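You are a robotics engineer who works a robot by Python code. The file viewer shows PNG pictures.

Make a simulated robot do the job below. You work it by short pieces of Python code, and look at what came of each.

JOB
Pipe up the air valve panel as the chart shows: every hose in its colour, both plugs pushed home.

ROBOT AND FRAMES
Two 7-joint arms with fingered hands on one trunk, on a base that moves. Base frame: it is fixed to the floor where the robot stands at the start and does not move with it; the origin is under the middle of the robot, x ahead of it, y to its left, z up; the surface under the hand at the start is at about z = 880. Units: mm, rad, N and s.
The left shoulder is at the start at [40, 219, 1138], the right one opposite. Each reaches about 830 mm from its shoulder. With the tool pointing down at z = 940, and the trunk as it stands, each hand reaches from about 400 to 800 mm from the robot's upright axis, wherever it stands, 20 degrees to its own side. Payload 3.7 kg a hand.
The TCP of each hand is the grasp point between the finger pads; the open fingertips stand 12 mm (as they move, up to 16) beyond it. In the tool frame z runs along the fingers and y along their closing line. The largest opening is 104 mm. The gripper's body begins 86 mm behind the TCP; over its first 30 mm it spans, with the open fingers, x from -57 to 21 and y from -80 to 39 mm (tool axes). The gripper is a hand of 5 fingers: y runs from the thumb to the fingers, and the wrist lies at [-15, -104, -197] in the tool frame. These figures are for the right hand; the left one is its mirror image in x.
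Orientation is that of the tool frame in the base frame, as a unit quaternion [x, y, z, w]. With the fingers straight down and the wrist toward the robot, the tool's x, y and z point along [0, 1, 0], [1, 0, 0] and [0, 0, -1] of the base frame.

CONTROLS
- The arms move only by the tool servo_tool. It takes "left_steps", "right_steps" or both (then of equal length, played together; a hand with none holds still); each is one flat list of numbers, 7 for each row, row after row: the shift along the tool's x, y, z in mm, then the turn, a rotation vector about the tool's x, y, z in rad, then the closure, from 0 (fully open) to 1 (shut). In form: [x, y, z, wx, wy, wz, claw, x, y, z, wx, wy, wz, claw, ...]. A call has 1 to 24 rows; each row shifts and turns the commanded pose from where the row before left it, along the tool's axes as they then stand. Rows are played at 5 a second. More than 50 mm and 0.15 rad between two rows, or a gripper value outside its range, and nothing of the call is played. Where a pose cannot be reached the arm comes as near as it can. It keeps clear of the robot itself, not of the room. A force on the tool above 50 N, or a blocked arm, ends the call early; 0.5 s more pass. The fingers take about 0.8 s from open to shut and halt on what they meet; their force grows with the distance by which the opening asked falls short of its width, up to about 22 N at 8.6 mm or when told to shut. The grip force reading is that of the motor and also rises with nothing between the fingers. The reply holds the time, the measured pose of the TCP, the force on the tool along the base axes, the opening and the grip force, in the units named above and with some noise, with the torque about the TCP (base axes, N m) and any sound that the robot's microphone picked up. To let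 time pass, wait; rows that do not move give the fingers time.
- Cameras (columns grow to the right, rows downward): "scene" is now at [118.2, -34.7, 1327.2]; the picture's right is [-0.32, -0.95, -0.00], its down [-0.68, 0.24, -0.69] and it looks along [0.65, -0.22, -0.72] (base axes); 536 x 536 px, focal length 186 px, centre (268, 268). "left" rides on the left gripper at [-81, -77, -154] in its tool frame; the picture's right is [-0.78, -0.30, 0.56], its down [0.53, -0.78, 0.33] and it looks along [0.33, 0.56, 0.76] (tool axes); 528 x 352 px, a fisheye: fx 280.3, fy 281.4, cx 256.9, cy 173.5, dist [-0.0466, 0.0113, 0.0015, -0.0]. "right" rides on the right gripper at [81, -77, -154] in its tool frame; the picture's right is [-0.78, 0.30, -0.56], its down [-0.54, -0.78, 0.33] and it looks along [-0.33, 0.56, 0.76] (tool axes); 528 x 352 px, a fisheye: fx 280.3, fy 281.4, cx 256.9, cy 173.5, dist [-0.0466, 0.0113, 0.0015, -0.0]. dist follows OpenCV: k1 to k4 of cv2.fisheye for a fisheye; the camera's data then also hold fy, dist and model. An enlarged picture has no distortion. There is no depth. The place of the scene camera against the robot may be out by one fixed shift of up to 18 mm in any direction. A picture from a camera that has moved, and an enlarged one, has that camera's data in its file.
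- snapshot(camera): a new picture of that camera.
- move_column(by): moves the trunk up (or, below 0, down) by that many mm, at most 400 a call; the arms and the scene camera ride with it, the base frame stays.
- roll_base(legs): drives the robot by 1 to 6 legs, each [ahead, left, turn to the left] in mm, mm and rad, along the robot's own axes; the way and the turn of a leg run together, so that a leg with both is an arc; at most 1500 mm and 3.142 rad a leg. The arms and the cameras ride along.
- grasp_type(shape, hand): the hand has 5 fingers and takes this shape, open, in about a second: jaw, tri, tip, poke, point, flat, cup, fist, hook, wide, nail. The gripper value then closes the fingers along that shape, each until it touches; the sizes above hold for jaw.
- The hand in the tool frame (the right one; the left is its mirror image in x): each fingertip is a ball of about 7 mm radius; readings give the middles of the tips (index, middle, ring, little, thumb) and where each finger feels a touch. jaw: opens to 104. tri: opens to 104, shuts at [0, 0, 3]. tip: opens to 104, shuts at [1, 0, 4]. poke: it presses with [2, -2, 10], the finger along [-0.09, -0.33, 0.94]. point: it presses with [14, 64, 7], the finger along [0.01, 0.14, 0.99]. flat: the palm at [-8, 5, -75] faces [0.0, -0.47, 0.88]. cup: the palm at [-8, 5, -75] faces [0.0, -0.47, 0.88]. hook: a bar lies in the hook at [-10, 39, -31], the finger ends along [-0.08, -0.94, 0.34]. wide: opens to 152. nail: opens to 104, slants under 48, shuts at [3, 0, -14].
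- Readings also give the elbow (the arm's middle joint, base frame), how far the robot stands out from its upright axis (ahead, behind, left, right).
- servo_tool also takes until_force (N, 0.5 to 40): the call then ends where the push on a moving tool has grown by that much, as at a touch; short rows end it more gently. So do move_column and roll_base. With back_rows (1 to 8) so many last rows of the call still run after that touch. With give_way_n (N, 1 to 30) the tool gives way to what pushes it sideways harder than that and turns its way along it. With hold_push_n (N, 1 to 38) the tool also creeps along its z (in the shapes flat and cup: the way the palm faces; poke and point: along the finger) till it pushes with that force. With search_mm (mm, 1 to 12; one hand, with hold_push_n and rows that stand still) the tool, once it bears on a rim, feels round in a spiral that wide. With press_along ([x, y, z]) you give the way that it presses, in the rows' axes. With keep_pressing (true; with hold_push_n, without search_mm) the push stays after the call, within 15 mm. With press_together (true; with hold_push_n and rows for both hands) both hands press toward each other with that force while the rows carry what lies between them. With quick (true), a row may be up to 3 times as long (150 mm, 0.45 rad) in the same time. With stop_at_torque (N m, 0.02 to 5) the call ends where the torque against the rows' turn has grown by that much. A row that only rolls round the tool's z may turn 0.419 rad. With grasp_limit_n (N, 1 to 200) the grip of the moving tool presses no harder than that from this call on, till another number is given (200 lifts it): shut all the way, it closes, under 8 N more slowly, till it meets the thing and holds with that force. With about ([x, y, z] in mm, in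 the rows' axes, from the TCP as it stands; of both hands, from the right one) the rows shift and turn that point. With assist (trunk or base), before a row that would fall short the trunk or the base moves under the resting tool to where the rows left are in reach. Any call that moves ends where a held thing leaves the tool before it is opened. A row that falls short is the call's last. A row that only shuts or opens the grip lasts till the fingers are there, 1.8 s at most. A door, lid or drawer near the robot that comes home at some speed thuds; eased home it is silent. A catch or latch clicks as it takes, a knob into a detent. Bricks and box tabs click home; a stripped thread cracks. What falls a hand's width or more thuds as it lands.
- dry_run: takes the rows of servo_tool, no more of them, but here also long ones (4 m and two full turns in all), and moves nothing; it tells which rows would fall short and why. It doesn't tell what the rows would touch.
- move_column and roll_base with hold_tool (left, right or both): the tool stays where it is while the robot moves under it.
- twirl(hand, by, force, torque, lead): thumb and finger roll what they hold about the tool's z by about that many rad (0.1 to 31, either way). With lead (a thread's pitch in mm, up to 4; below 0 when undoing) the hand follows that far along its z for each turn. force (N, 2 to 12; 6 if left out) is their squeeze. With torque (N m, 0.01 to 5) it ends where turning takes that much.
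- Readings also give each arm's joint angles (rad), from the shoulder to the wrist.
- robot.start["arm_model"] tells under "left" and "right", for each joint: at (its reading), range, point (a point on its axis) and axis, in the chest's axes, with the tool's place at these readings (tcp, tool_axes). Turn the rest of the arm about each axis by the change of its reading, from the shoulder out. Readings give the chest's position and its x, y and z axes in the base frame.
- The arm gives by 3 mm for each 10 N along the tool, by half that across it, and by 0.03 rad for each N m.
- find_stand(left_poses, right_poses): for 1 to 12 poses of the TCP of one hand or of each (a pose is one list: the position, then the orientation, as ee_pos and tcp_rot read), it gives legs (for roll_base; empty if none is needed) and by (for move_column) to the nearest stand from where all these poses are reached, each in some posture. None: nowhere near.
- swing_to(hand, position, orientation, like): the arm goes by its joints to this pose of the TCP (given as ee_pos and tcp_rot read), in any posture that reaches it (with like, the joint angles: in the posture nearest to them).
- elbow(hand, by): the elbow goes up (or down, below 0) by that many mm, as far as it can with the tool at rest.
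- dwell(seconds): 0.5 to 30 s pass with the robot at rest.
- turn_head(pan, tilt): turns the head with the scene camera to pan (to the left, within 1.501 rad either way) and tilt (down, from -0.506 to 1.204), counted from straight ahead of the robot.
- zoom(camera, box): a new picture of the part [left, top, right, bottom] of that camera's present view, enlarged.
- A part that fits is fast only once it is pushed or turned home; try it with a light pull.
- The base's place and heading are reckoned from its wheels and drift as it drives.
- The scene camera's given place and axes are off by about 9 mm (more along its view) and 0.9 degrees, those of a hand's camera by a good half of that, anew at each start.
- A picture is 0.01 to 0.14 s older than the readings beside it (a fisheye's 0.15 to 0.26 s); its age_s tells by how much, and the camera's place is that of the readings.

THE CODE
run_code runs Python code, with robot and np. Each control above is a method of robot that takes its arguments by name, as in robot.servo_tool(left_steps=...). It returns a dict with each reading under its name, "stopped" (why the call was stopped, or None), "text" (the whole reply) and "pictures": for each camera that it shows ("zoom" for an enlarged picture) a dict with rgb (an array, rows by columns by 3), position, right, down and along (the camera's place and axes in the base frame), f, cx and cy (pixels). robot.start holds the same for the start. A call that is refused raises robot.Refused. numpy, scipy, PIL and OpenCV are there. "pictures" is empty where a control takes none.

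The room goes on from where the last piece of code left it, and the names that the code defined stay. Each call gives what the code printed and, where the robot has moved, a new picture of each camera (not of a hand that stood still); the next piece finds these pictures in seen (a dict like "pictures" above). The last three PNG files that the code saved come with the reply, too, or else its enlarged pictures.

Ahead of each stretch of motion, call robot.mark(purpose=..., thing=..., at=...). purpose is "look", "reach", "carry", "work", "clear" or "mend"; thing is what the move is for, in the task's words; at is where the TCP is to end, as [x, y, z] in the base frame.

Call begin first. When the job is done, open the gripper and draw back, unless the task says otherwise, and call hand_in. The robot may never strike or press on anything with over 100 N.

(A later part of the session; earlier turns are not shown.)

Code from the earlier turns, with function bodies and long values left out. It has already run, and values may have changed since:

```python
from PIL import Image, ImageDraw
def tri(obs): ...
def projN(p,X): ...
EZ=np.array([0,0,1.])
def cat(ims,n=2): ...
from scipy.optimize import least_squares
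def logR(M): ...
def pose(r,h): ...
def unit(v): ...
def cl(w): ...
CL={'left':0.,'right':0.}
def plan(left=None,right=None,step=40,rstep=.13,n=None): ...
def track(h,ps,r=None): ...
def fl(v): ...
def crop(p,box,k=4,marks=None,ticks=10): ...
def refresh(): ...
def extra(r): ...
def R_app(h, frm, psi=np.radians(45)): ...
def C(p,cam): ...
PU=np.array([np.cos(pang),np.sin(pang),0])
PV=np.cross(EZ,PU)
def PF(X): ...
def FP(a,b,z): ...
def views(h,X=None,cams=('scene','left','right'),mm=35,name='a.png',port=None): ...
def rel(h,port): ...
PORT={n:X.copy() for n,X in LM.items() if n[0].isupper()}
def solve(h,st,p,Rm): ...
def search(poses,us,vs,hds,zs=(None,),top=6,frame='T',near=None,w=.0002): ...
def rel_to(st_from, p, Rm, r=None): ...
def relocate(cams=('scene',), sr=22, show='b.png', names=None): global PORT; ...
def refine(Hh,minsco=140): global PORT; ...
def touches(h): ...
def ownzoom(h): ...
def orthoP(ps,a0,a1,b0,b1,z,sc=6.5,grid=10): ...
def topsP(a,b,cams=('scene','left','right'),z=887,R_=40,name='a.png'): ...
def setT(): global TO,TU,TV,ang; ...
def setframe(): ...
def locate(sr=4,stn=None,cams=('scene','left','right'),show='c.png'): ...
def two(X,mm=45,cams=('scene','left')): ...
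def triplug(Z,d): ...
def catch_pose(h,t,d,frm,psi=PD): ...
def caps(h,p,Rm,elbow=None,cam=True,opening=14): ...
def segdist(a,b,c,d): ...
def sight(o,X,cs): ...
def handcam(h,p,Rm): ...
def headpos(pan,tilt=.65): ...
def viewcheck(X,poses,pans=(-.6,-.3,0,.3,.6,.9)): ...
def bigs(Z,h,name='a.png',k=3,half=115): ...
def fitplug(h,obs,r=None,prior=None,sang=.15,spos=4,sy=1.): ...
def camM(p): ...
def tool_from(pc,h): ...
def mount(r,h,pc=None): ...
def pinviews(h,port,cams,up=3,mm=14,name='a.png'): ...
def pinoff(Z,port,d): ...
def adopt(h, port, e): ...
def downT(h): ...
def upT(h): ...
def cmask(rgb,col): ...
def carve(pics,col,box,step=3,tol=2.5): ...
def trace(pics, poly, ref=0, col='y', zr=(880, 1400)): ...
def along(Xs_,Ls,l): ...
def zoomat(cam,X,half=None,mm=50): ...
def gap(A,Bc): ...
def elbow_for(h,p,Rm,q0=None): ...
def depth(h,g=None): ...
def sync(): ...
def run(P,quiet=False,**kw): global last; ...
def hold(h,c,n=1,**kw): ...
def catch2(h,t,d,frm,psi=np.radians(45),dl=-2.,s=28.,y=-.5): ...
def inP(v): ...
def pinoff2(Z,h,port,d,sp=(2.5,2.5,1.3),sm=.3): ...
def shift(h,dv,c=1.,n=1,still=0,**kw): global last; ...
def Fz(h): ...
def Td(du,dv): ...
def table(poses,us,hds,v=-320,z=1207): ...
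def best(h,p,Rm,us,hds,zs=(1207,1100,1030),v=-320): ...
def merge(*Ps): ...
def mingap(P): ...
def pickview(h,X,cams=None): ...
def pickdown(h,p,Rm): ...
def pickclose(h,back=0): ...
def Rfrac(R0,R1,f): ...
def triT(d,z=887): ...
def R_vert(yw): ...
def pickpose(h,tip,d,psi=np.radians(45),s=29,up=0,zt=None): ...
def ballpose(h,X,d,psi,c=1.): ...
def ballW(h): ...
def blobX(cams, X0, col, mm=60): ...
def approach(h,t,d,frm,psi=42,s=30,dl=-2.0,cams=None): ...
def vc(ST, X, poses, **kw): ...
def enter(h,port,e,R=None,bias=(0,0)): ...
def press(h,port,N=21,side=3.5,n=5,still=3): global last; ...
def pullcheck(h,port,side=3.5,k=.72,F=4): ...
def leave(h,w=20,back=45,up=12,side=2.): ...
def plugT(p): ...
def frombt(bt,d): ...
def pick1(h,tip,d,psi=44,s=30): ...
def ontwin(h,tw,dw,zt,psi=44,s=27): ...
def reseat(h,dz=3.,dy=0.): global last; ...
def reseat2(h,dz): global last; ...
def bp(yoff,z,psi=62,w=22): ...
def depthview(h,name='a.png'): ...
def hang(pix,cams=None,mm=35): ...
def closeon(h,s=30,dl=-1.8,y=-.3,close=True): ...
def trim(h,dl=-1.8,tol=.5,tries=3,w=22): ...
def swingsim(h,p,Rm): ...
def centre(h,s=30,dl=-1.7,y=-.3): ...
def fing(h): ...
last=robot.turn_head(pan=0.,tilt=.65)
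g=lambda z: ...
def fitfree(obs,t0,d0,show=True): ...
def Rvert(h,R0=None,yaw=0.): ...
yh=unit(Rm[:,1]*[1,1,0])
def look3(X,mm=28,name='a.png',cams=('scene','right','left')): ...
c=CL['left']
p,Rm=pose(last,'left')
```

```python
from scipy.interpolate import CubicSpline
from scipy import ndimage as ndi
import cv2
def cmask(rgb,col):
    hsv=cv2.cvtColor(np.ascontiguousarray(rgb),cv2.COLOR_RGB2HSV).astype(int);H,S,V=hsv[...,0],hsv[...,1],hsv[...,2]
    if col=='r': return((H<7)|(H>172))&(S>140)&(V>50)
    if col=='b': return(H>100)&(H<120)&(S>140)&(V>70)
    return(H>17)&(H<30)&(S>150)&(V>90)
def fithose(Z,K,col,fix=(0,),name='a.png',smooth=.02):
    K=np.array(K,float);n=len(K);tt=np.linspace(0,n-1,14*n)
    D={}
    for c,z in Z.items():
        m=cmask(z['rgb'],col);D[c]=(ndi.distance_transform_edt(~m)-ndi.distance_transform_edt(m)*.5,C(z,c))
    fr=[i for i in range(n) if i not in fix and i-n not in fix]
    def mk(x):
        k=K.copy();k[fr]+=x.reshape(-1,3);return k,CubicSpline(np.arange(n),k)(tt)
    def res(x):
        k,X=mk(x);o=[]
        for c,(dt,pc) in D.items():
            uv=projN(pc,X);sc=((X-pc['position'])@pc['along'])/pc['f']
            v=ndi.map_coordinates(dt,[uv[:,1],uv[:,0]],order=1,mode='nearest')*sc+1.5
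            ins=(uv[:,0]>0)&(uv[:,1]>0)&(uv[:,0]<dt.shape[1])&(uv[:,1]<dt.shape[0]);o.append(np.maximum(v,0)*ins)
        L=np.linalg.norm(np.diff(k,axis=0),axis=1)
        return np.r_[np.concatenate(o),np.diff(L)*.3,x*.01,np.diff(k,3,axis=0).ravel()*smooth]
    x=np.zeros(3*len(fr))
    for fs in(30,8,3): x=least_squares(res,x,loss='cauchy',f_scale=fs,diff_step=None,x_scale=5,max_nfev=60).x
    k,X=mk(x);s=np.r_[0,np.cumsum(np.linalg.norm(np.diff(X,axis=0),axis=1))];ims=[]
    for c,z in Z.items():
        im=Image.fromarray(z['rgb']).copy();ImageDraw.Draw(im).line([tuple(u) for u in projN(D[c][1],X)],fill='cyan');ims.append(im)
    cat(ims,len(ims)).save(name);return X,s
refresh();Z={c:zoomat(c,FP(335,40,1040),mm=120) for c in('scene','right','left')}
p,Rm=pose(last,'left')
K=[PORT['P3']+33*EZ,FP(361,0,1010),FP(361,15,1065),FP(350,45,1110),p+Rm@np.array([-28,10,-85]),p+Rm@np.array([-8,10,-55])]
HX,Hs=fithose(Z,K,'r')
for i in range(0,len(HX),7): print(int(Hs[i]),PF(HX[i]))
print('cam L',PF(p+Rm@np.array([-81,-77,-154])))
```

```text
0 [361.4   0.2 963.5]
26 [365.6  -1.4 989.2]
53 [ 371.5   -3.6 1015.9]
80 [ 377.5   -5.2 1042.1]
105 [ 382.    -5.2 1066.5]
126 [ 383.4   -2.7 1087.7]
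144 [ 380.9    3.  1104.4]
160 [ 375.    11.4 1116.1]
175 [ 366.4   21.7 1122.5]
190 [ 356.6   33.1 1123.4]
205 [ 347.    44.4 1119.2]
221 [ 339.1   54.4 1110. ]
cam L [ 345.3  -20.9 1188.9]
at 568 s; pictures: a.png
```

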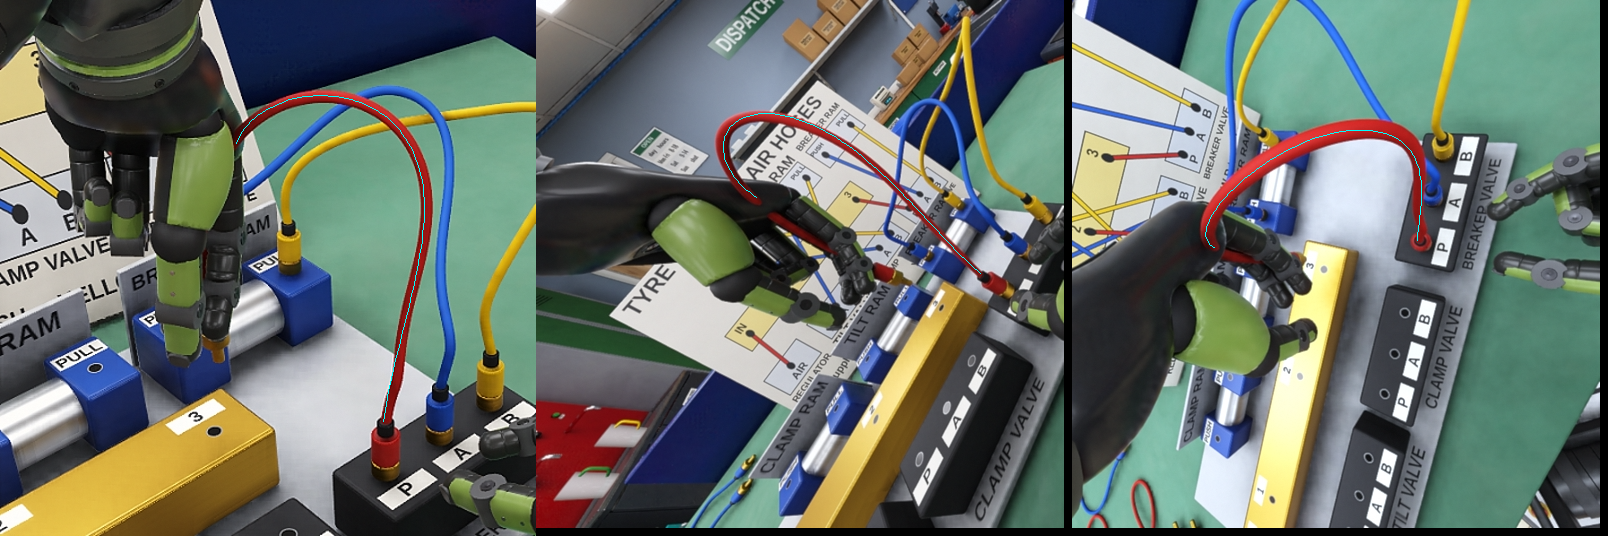

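```python
Z={c:zoomat(c,FP(440,60,1030),mm=160) for c in('scene','right','left')}
BX,Bs=fithose(Z,[PORT['A3']+33*EZ,FP(410,0,1010),FP(440,20,1060),FP(460,70,1080),FP(430,130,1060),FP(380,165,1010),PORT['PUSH3']+33*EZ],'b',fix=(0,-1),name='a.png')
YX,Ys=fithose(Z,[PORT['B3']+33*EZ,FP(460,0,1005),FP(520,0,1040),FP(570,30,1050),FP(520,110,1050),FP(455,160,1010),PORT['PULL3']+33*EZ],'y',fix=(0,-1),name='b.png')
for X,s in((BX,Bs),(YX,Ys)): print([(int(s[i]),*np.round(PF(X[i])).astype(int).tolist()) for i in range(0,len(X),10)])
RL=R_app('left',-115,np.radians(30));RR=R_app('right',40,np.radians(75))
PL=plan(left=[(FP(255,88,1040),RL,CL['left'])],step=20,rstep=.09);PR=plan(right=[(FP(385,-60,1020),Rfrac(pose(last,'right')[1],RR,.4),cl(30)),(FP(385,-45,1105),RR,cl(40))],step=30)
P=merge(PL,PR);track('left',P['left']);track('right',P['right']);mingap(P)
print(gap(caps('left',FP(255,88,1040),RL),caps('right',FP(322,40,1120),RR)),gap(caps('left',FP(270,85,1000),R_app('left',-115,np.radians(42))),caps('right',FP(322,40,1120),RR)))
```

```text
[(0, 398, 0, 964), (35, 401, -4, 996), (65, 419, 18, 1006), (105, 446, 47, 1013), (146, 471, 69, 1035), (183, 483, 97, 1053), (227, 468, 136, 1046), (270, 430, 134, 1034), (329, 384, 99, 1024), (374, 355, 103, 999)]
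[(0, 435, 0, 964), (40, 436, 3, 1003), (85, 458, -4, 1041), (122, 485, -6, 1067), (148, 503, 9, 1072), (181, 509, 40, 1062), (220, 503, 75, 1048), (262, 485, 111, 1035), (305, 459, 142, 1021), (344, 439, 162, 995)]
  track left end [ 1.31  0.86 -1.12  1.89  0.96 -1.24  1.49] min margin 0.26 maxerr 0.0
  track right end [ 0.93  0.71 -0.81  1.88  1.   -0.63  1.58] min margin 0.51 maxerr 0.0
  min hand gap 126 at row 0
(np.float64(76.6999989182895), 2, 0) (np.float64(94.88689121745873), 2, 0)
at 568 s; pictures: a.png, b.png
```

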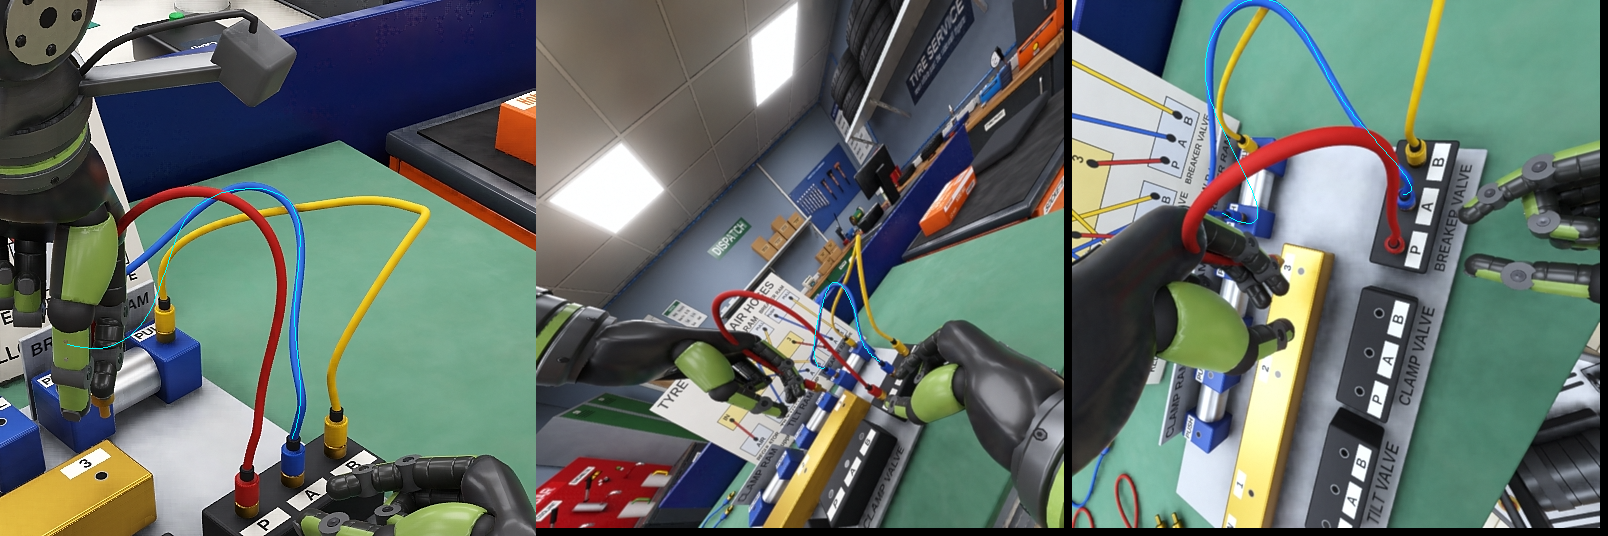

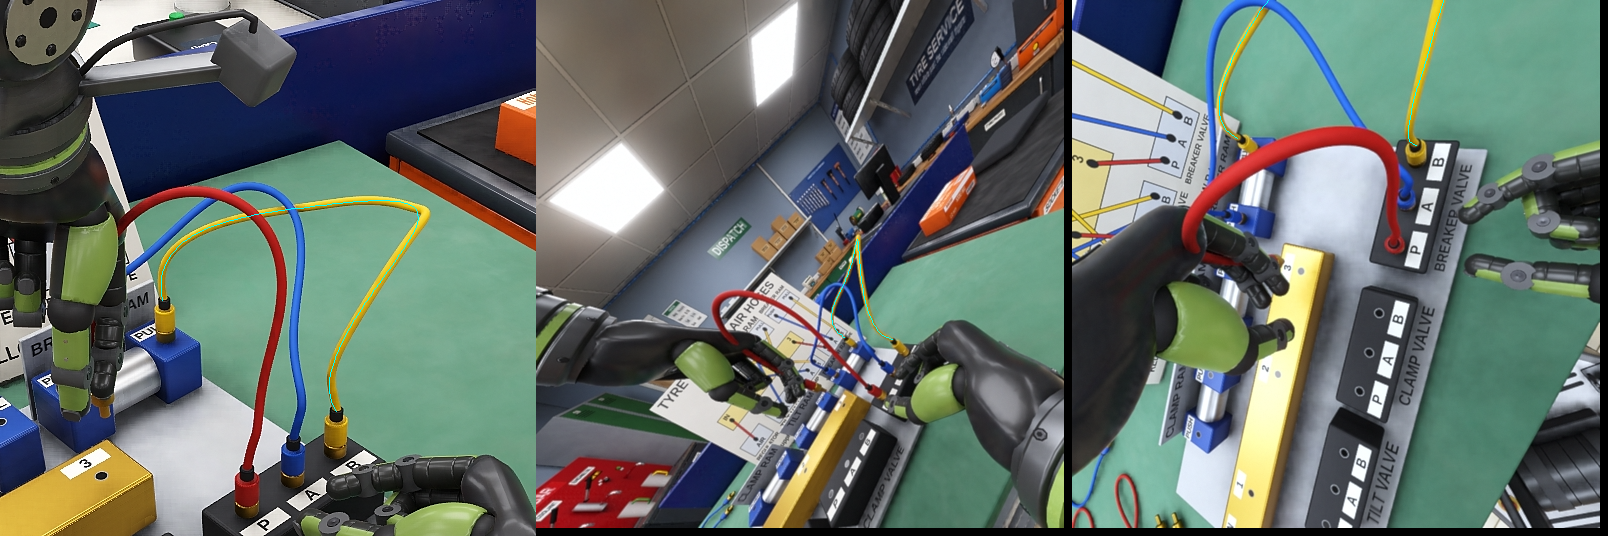

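```python
robot.mark(purpose='mend',thing='red hose for M3',at=fl(P['right'][-1][0]))
run(P);fing('left')
refresh();Z={c:zoomat(c,FP(320,40,1060),mm=120) for c in('scene','right','left')}
p,Rm=pose(last,'left')
K=[PORT['P3']+33*EZ,FP(361,0,1010),FP(355,10,1065),FP(325,45,1110),FP(285,65,1120),p+Rm@np.array([-25,5,-65])]
HX,Hs=fithose(Z,K,'r')
print([(int(Hs[i]),*np.round(PF(HX[i])).astype(int).tolist()) for i in range(0,len(HX),7)])
```

```text
left err [-0.2  1.7 -0.3] rot 0.006
   right err [ 0.1  0.9 -0.1] rot 0.007
  left tips [-7.8, 12.8, 3.7] [9.5, 15.5, 3.0] [0.0, -15.0, 2.8] touch None w 14.9 ff 0.1 F [-0.6, 0.4, 0.0]
[(0, 361, 0, 964), (26, 363, -3, 937), (38, 365, -3, 949), (74, 362, 0, 984), (119, 353, 5, 1028), (163, 335, 13, 1068), (201, 310, 22, 1093), (230, 286, 32, 1107), (248, 273, 43, 1110), (259, 267, 53, 1108), (271, 264, 62, 1104), (282, 259, 72, 1100)]
at 571 s; pictures: scene, right, left, a.png
```

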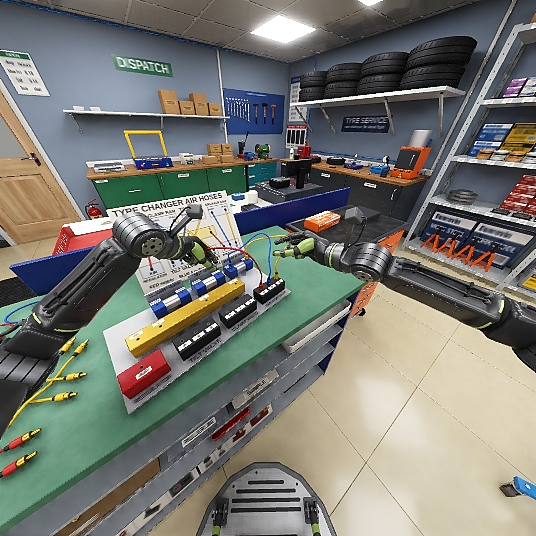

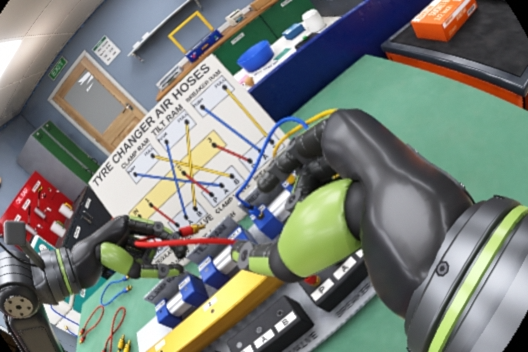

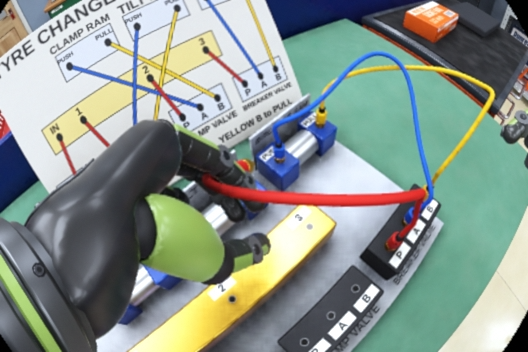

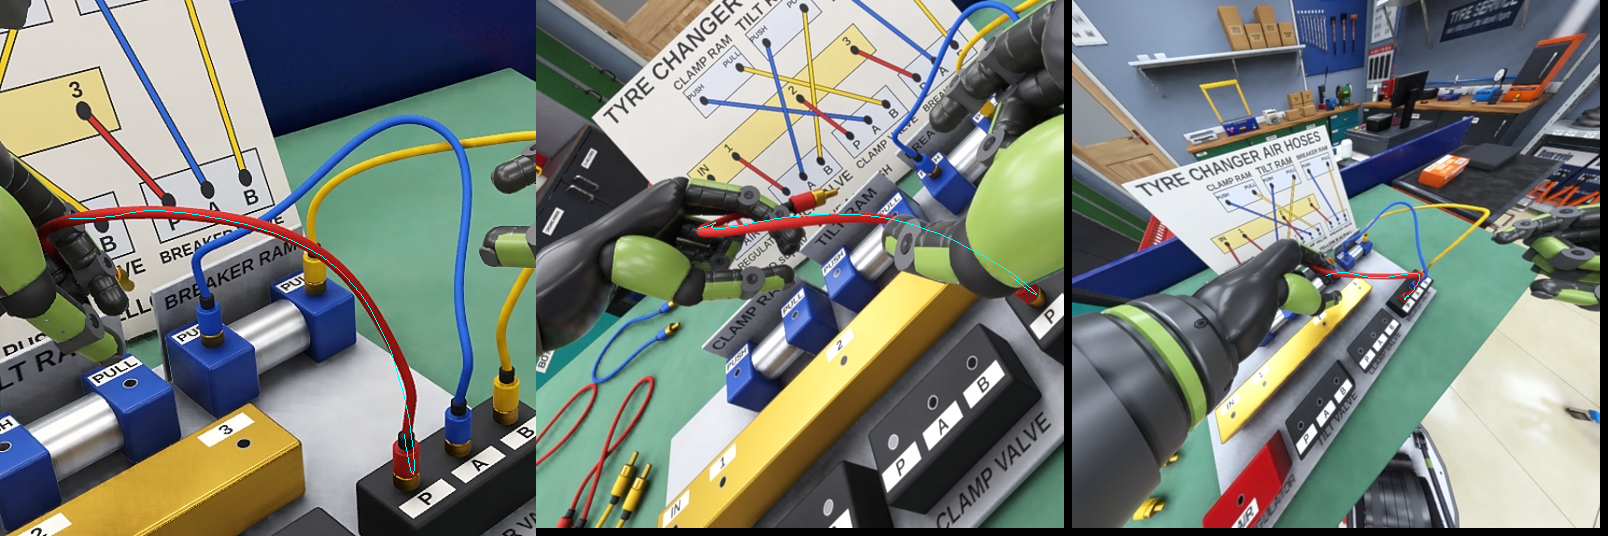

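```python
RR=R_app('right',30,np.radians(75));Xc=FP(318,19,1086);pc_=Xc+17*RR[:,2]
P=plan(right=[(pc_-55*RR[:,2],RR,cl(44)),(pc_,RR,cl(44))],step=28);track('right',P['right']);mingap(P)
robot.mark(purpose='mend',thing='red hose for M3',at=fl(pc_))
run(P)
Z=look3(Xc,mm=60)
p,Rm=pose(last,'right');print(np.round((HX[28:70:4]-p)@Rm))
```

```text
track right end [ 0.89  0.35 -0.9   1.86  0.3  -0.87  2.03] min margin 0.52 maxerr 0.0
  min hand gap 61 at row 4
   right err [ 1.2  1.1 -0.3] rot 0.008
[[-63.  22. -32.]
 [-38.  16. -30.]
 [-16.   8. -25.]
 [  2.  -2. -17.]
 [ 15. -12.  -8.]
 [ 25. -21.   1.]
 [ 32. -26.  10.]
 [ 35. -29.  18.]
 [ 36. -29.  25.]
 [ 36. -28.  31.]
 [ 35. -27.  37.]]
at 573 s; pictures: scene, right, a.png
```

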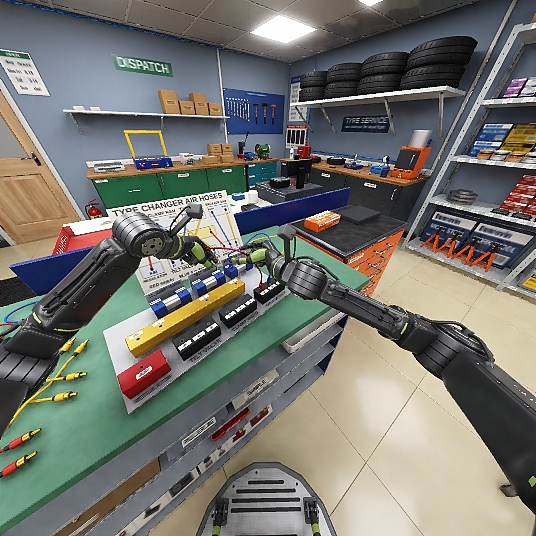

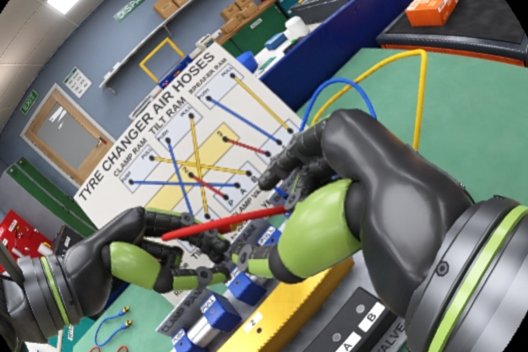

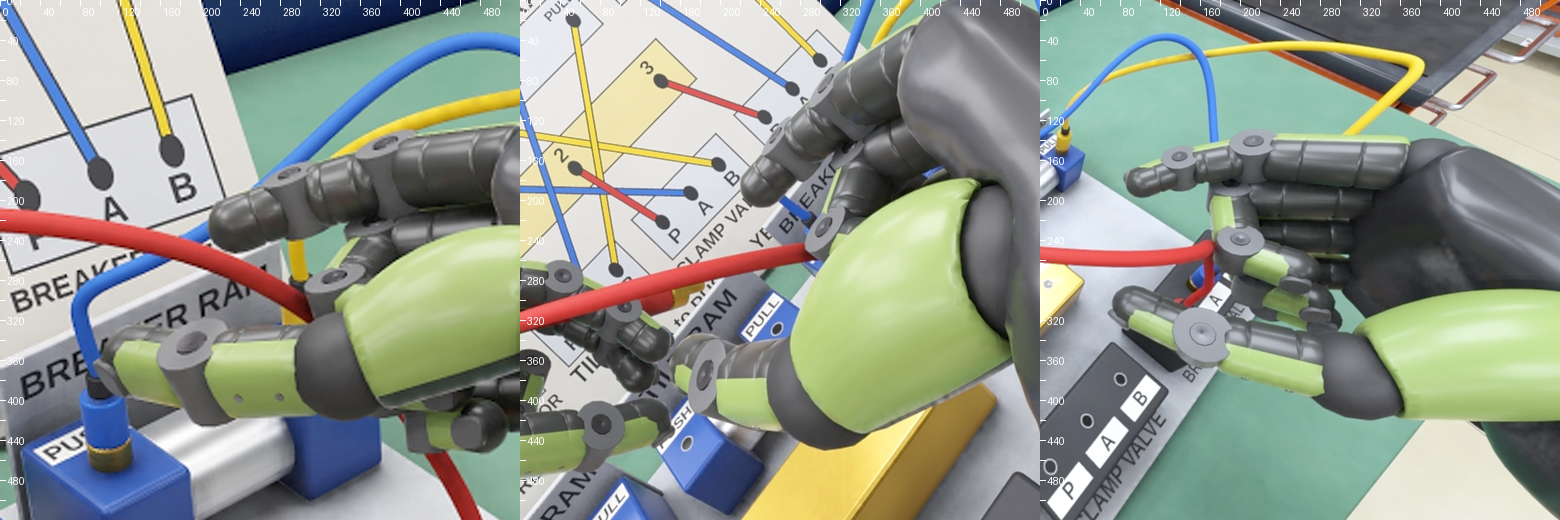

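```python
K=[HX[i] for i in (24,32,40,48,56)]
X2,s2=fithose(Z,K,'r',fix=(),name='b.png')
p,Rm=pose(last,'right');print(np.round((X2[::6]-p)@Rm).tolist())
```

```text
[[-6.0, -0.0, -19.0], [-4.0, -2.0, -19.0], [-2.0, -3.0, -18.0], [0.0, -5.0, -18.0], [3.0, -7.0, -17.0], [7.0, -10.0, -15.0], [10.0, -12.0, -13.0], [14.0, -15.0, -11.0], [18.0, -18.0, -7.0], [22.0, -22.0, -3.0], [26.0, -24.0, 2.0], [29.0, -27.0, 7.0]]
at 573 s; pictures: b.png
```

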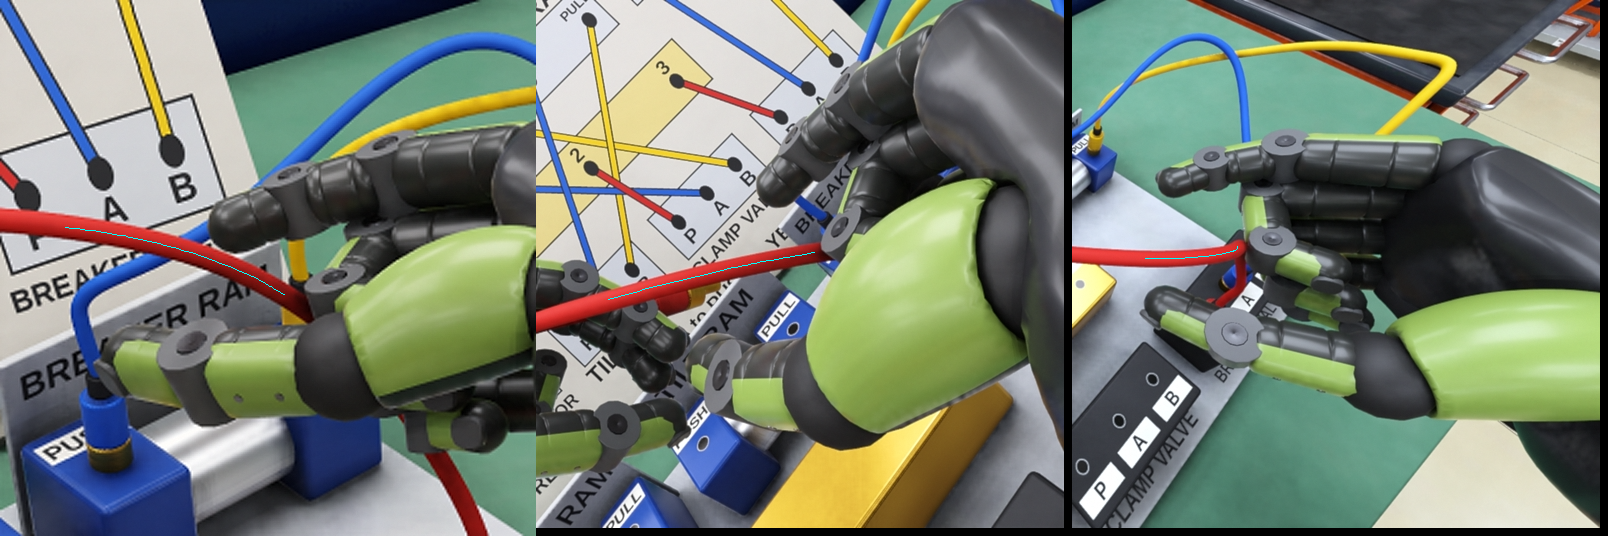

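```python
p,Rm=pose(last,'right');p2=FP(300,42,1120)
robot.mark(purpose='mend',thing='red hose for M3',at=fl(p2))
run({'right':[(p+2*Rm[:,2],Rm,cl(20)),(p+2*Rm[:,2],Rm,cl(0))]+[(p+(p2-p)*f,Rm,cl(0)) for f in(.1,.4,.7,1)]},grasp_limit_n=200);fing('right');fing('left')
Z=look3(FP(285,60,1080),mm=90)
```

```text
right err [ 2.9 -2.  -6.3] rot 0.010
  right tips [2.7, -0.9, 2.0]  [-7.4, 1.3, 0.5] touch None w 0.1 ff 22.2 F [3.3, -2.3, -12.1]
  left tips [-8.8, 13.2, 2.6] [9.3, 13.5, 2.9] [0.0, -15.0, 2.8] touch None w 14.9 ff 0.1 F [0.1, -0.4, 0.3]
at 576 s; pictures: scene, right, a.png
```

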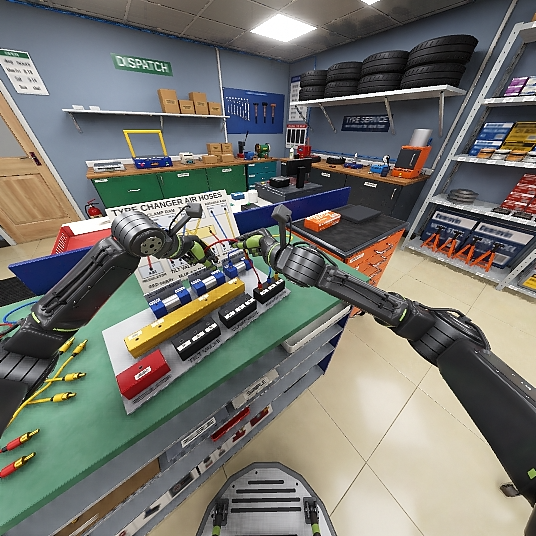

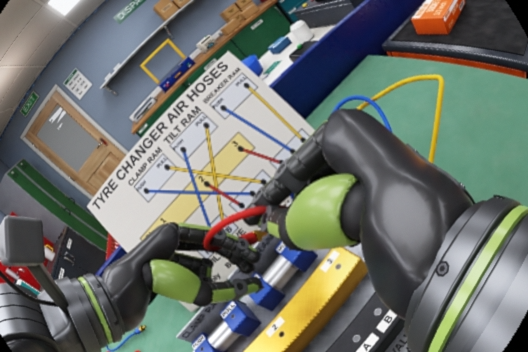

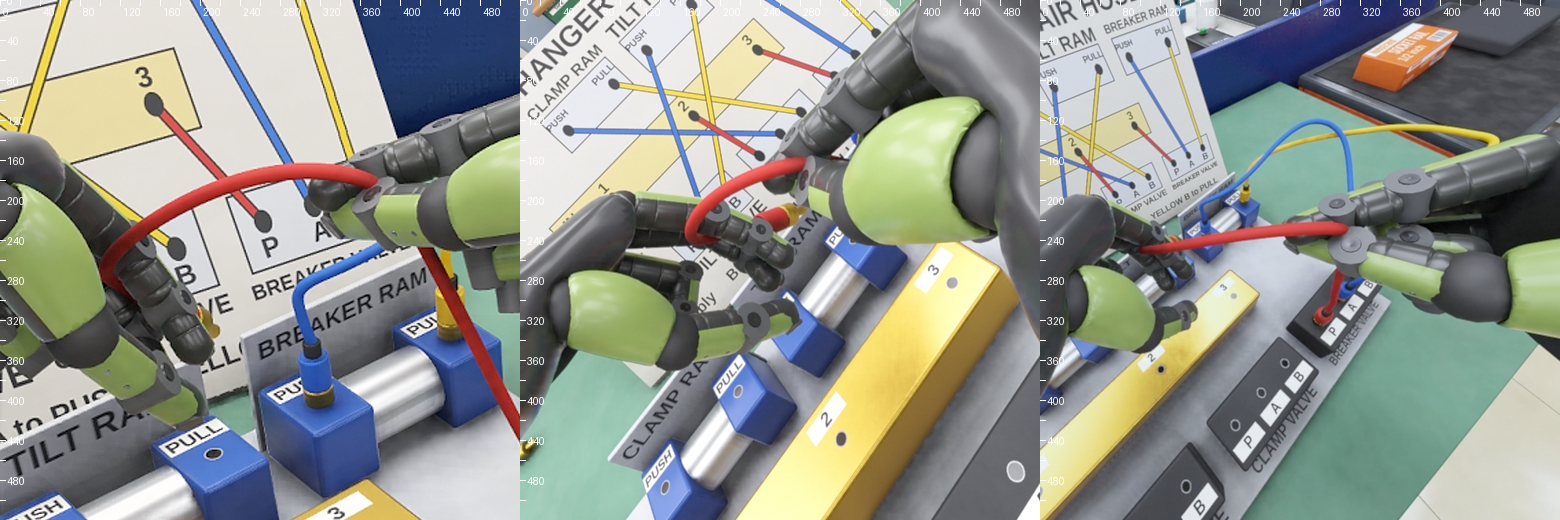

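```python
p,Rm=pose(last,'right')
robot.mark(purpose='mend',thing='red hose for M3',at=fl(p+14*EZ))
shift('right',-8*EZ+2*PU,c=cl(3.6),n=1,still=3);fing('right')
Z=look3(FP(300,45,1110),mm=50)
```

```text
right tips [1.1, 8.7, 3.8]  [3.9, -14.1, 4.0] touch None w 5.4 ff 0.2 F [0.7, -0.7, -1.9]
at 578 s; pictures: scene, right, a.png
```

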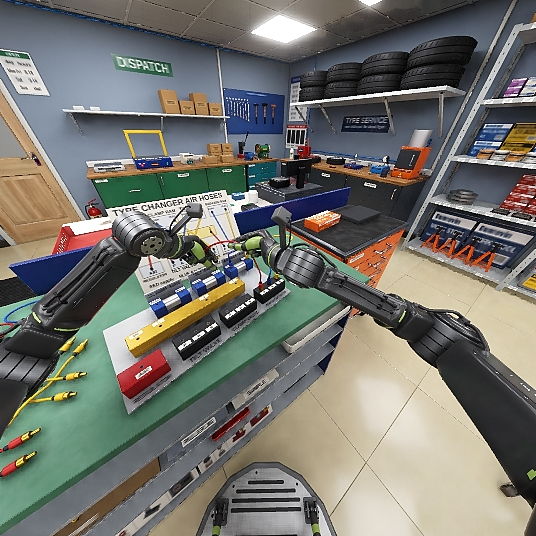

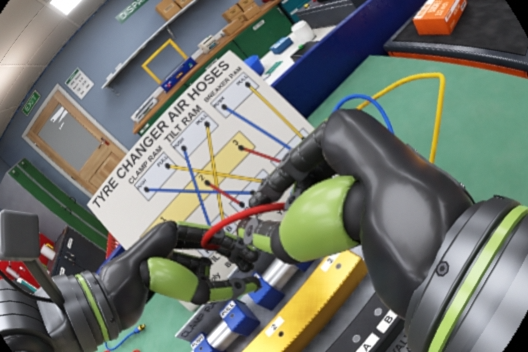

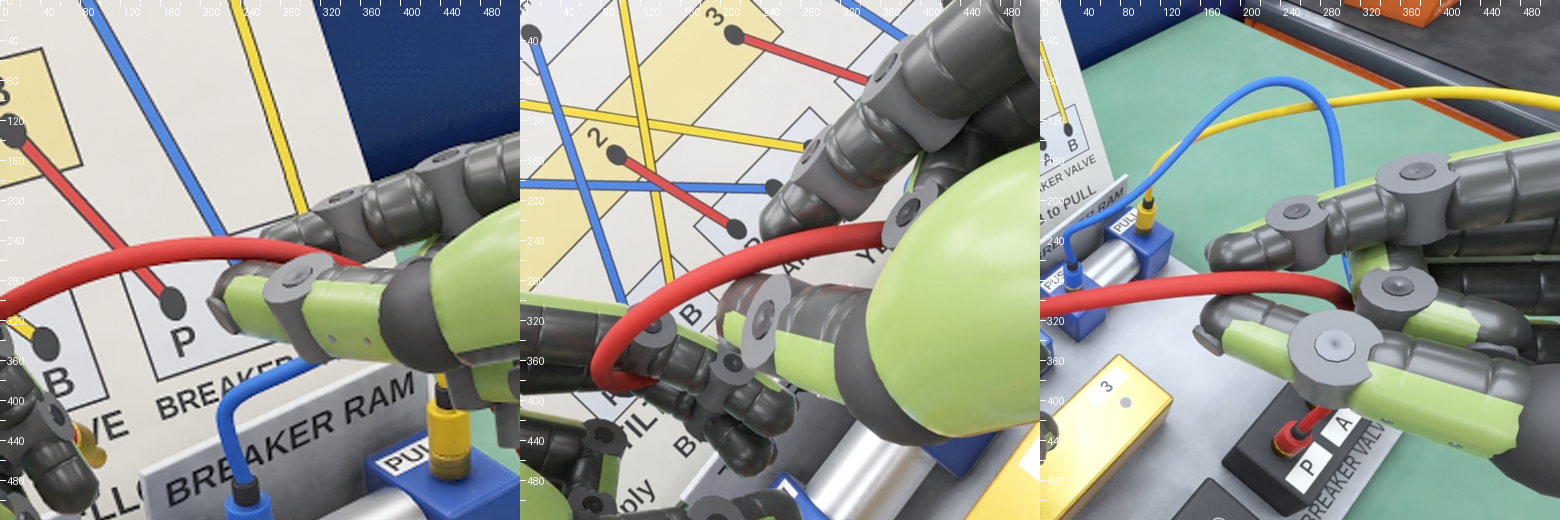

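```python
print(cl(3.6),cl(.5),cl(0))
hold('right',cl(.5),n=2,grasp_limit_n=3);fing('right')
p,Rm=pose(last,'right')
run({'right':[(p+(26*EZ+4*PV)*f,Rm,cl(.5)) for f in(.3,.65,1)]},until_force=4);fing('right');fing('left')
Z=look3(FP(280,60,1100),mm=70)
```

```text
0.9653846153846154 0.9951923076923077 1.0
  right tips [2.1, 1.2, 3.8]  [0.8, -7.4, 4.2] touch None w 0.0 ff 3.0 F [-0.3, 0.4, -0.4]
  >> ["stopped in row 2 (right hand): the force on the tool changed by as much as was asked; the commanded pose now lies on the row's line, as far along as the tool got"]
   right err [  0.2  -2.7 -22.2] rot 0.003
  right tips [2.1, 1.2, 3.8]  [-1.2, -5.7, 3.8] touch None w 0.0 ff 2.5 F [0.8, -0.3, -2.2]
  left tips [-9.3, 14.2, 3.5] [8.0, 14.4, 3.4] [0.0, -15.0, 2.8] touch None w 13.3 ff 0.1 F [0.6, -0.6, 0.0]
at 581 s; pictures: scene, right, a.png
```

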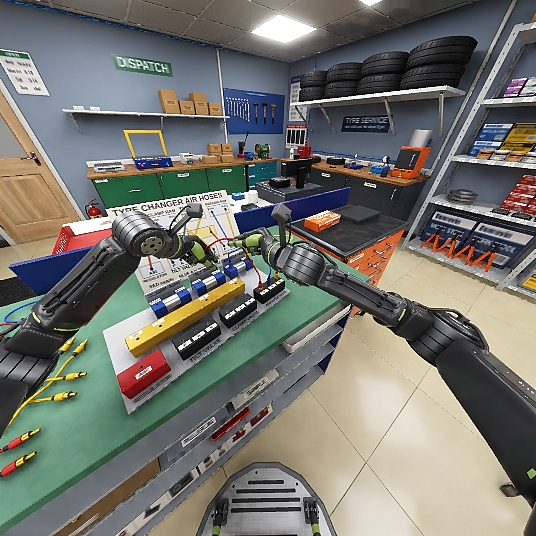

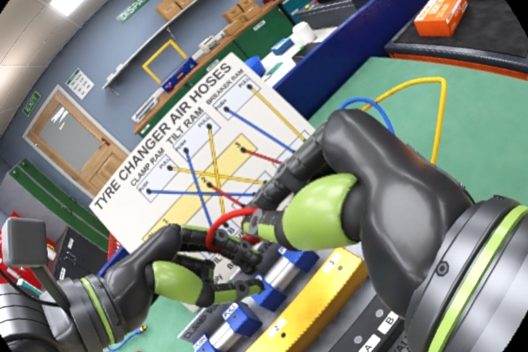

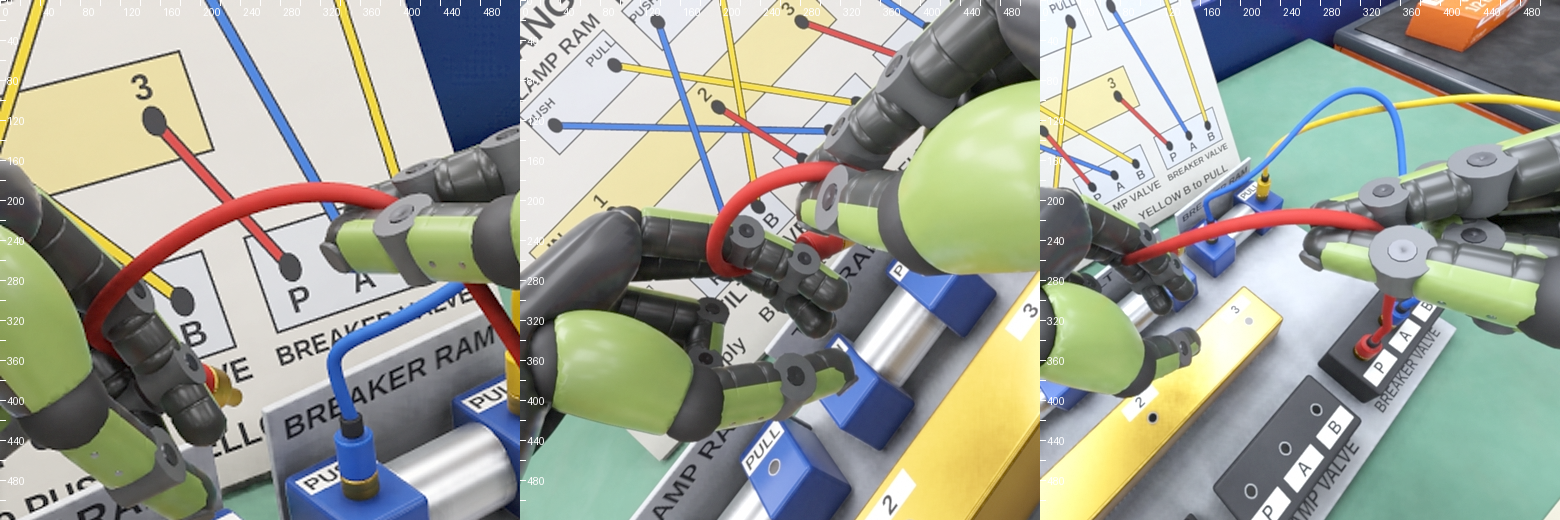

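```python
robot.mark(purpose='mend',thing='red hose for M3',at=fl(pose(last,'left')[0]))
last=robot.grasp_type(shape='tip',hand='left');print(extra(last));CL['left']=0.;sync();fing('left');fing('right')
Z=look3(FP(265,75,1040),mm=110)
```

```text
[]
  left tips [-1.0, 54.0, 4.0]  [0.1, -57.3, 1.8] touch None w 93.6 ff 0.1 F [0.3, 0.0, 0.2]
  right tips [2.1, 1.2, 3.8]  [-1.2, -5.7, 3.8] touch None w 0.0 ff 3.1 F [1.8, -0.6, -1.5]
at 587 s; pictures: scene, left, a.png
```

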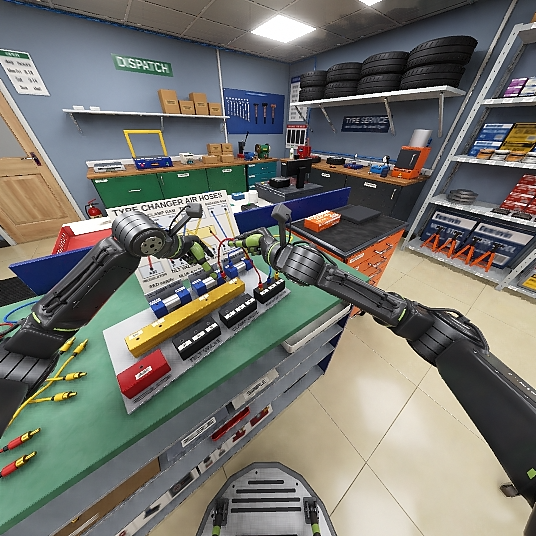

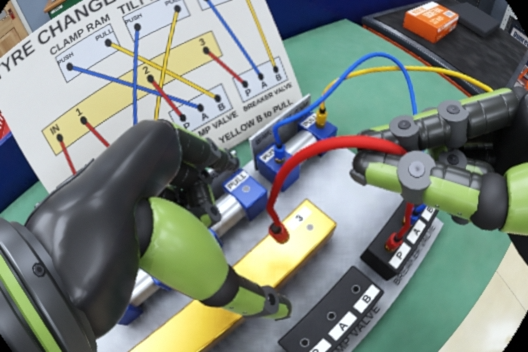

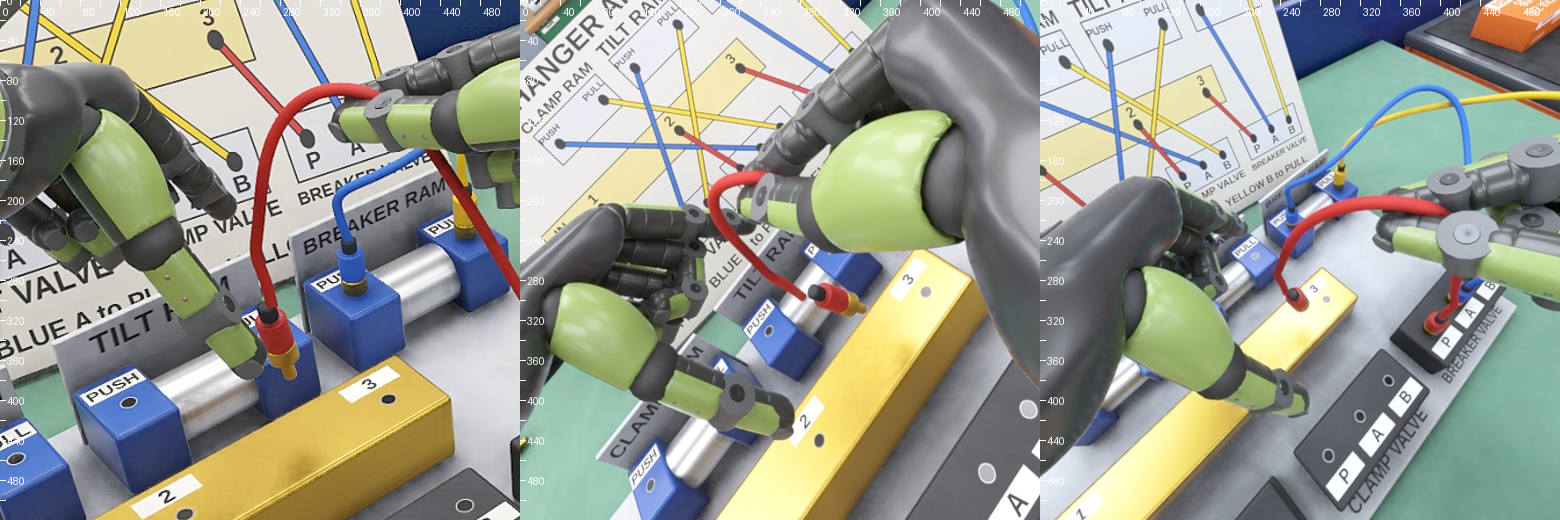

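```python
X,_=tri([(C(Z['scene'],'scene'),280,345),(C(Z['right'],'right'),318,303),(C(Z['left'],'left'),258,298)]);print(PF(X),_)
Z=look3(X,mm=30)
```

```text
[277.3  85.9 988.4] [7.1, 1.4, 6.5]
at 593 s; pictures: a.png
```

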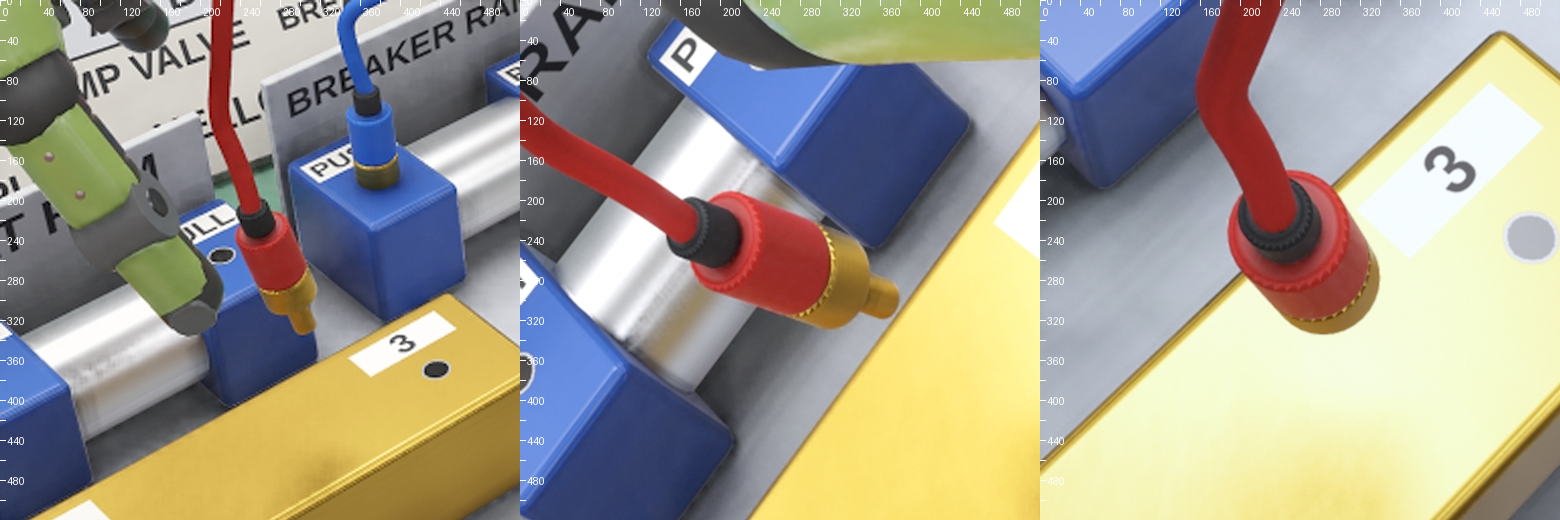

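```python
last=robot.dwell(seconds=1.5);sync()
Z=look3(X,mm=30)
import time
Z0=Z;Zb=zoomat('left',X,mm=30);print(np.abs(Zb['rgb'].astype(int)-Z['left']['rgb']).mean())
```

```text
5.384695678374656
at 602 s; pictures: scene, a.png
```

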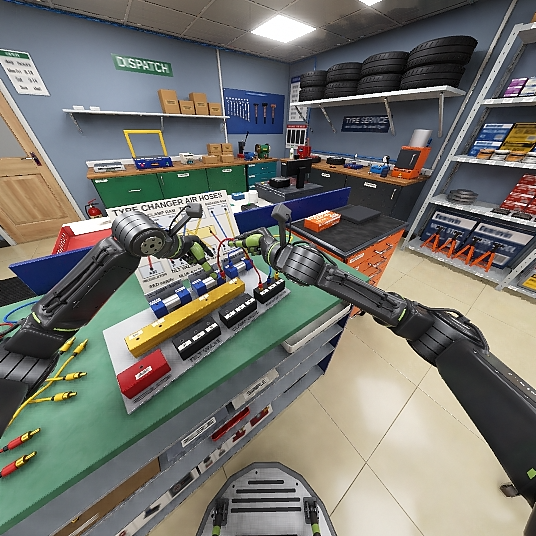

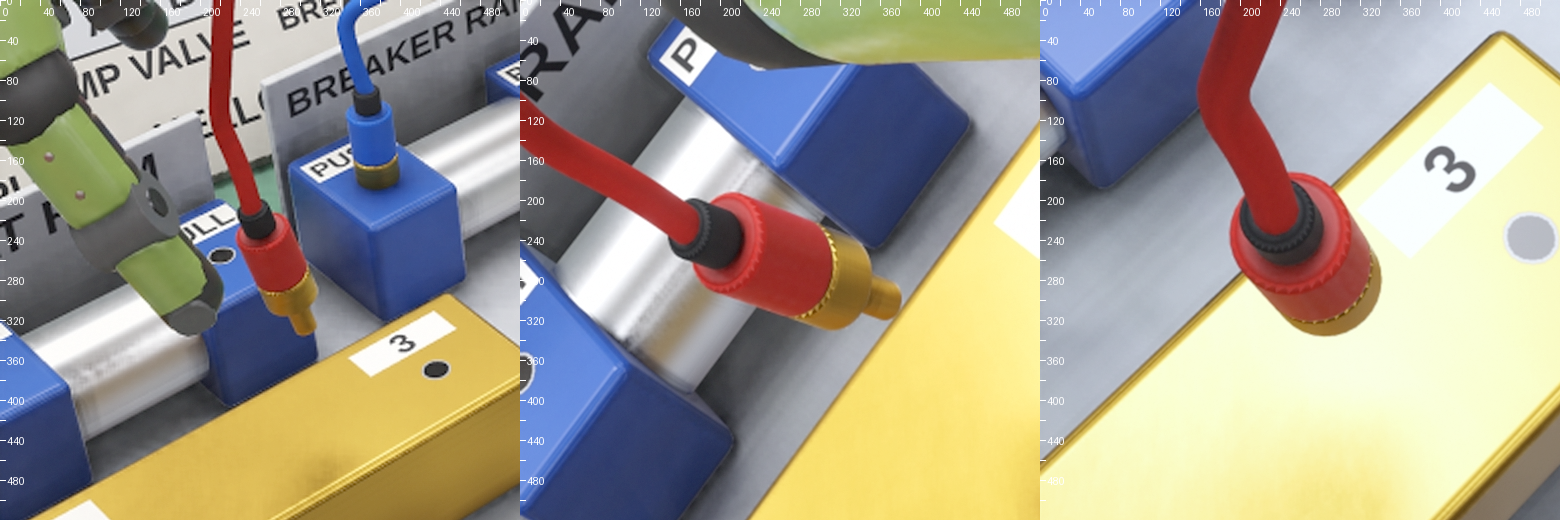

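```python
t,d=fitfree([(Z['scene'],'scene',0,(305,327),.6),(Z['scene'],'scene',47,(254,214),.6),(Z['right'],'right',0,(367,300),.6),(Z['right'],'right',47,(170,229),.6),(Z['left'],'left',47,(237,212),.6),(Z['left'],'left',12,(286,281),.6),(Z['left'],'left',39,(251,233),.6)],X-25*EZ,unit(-EZ+.3*PU))
p1,R1,n1=catch2('left',t,d,-112,np.radians(42),dl=-1.5,s=30)
print(PF(p1),'z',np.round([R1[:,2]@PU,R1[:,2]@PV,R1[2,2]],2),'rot from now',np.degrees(np.linalg.norm(logR(pose(last,'left')[1].T@R1))))
for v in([58,10,-50],[57,0,-86],[15,-104,-197],[-81,-77,-154],[0,-68,-86],[0,39,-86]): print(v,np.round(PF(p1+R1@np.array(v))))
P=plan(left=[(p1-30*n1,R1,cl(36)),(p1,R1,cl(32))],step=24);track('left',P['left']);mingap(P)
```

```text
tip [282.8  85.7 964.2] dir [ 0.2  0.  -1. ] res [-0.3  1.4 -0.7 -1.3  0.5 -1.1  0.  -0.9  0.5  1.4 -0.2 -0.2  0.   0.4]
[275.1  85.7 995.8] z [ 0.8 -0.2 -0.6] rot from now 23.46156980377013
[58, 10, -50] [209. 123. 982.]
[57, 0, -86] [ 179.  122. 1004.]
[15, -104, -197] [  80.   37. 1093.]
[-81, -77, -154] [ 175.   25. 1145.]
[0, -68, -86] [ 186.   42. 1041.]
[0, 39, -86] [ 224.  141. 1052.]
  track left end [ 0.64  0.73 -0.59  1.95  0.58 -0.94  1.49] min margin 0.54 maxerr 0.0
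  min hand gap 69 at row 0
at 602 s; pictures: none, as the robot has not moved
```

```python
robot.mark(purpose='reach',thing='hanging red plug for M3',at=fl(p1))
run(P);fing('left')
Z=views('left',mm=28,name='b.png')
cat([crop(g(z),(0,0,520,520),1,ticks=20) for z in Z.values()],3).save('a.png')
```

```text
left err [ 0.8  0.4 -1.6] rot 0.002
  left tips [0.4, 21.7, 4.3]  [0.5, -25.0, 3.2] touch None w 32.7 ff 0.0 F [-0.1, 0.6, 0.0]
views ['scene', 'left', 'right']
at 605 s; pictures: scene, left, b.png, a.png
```

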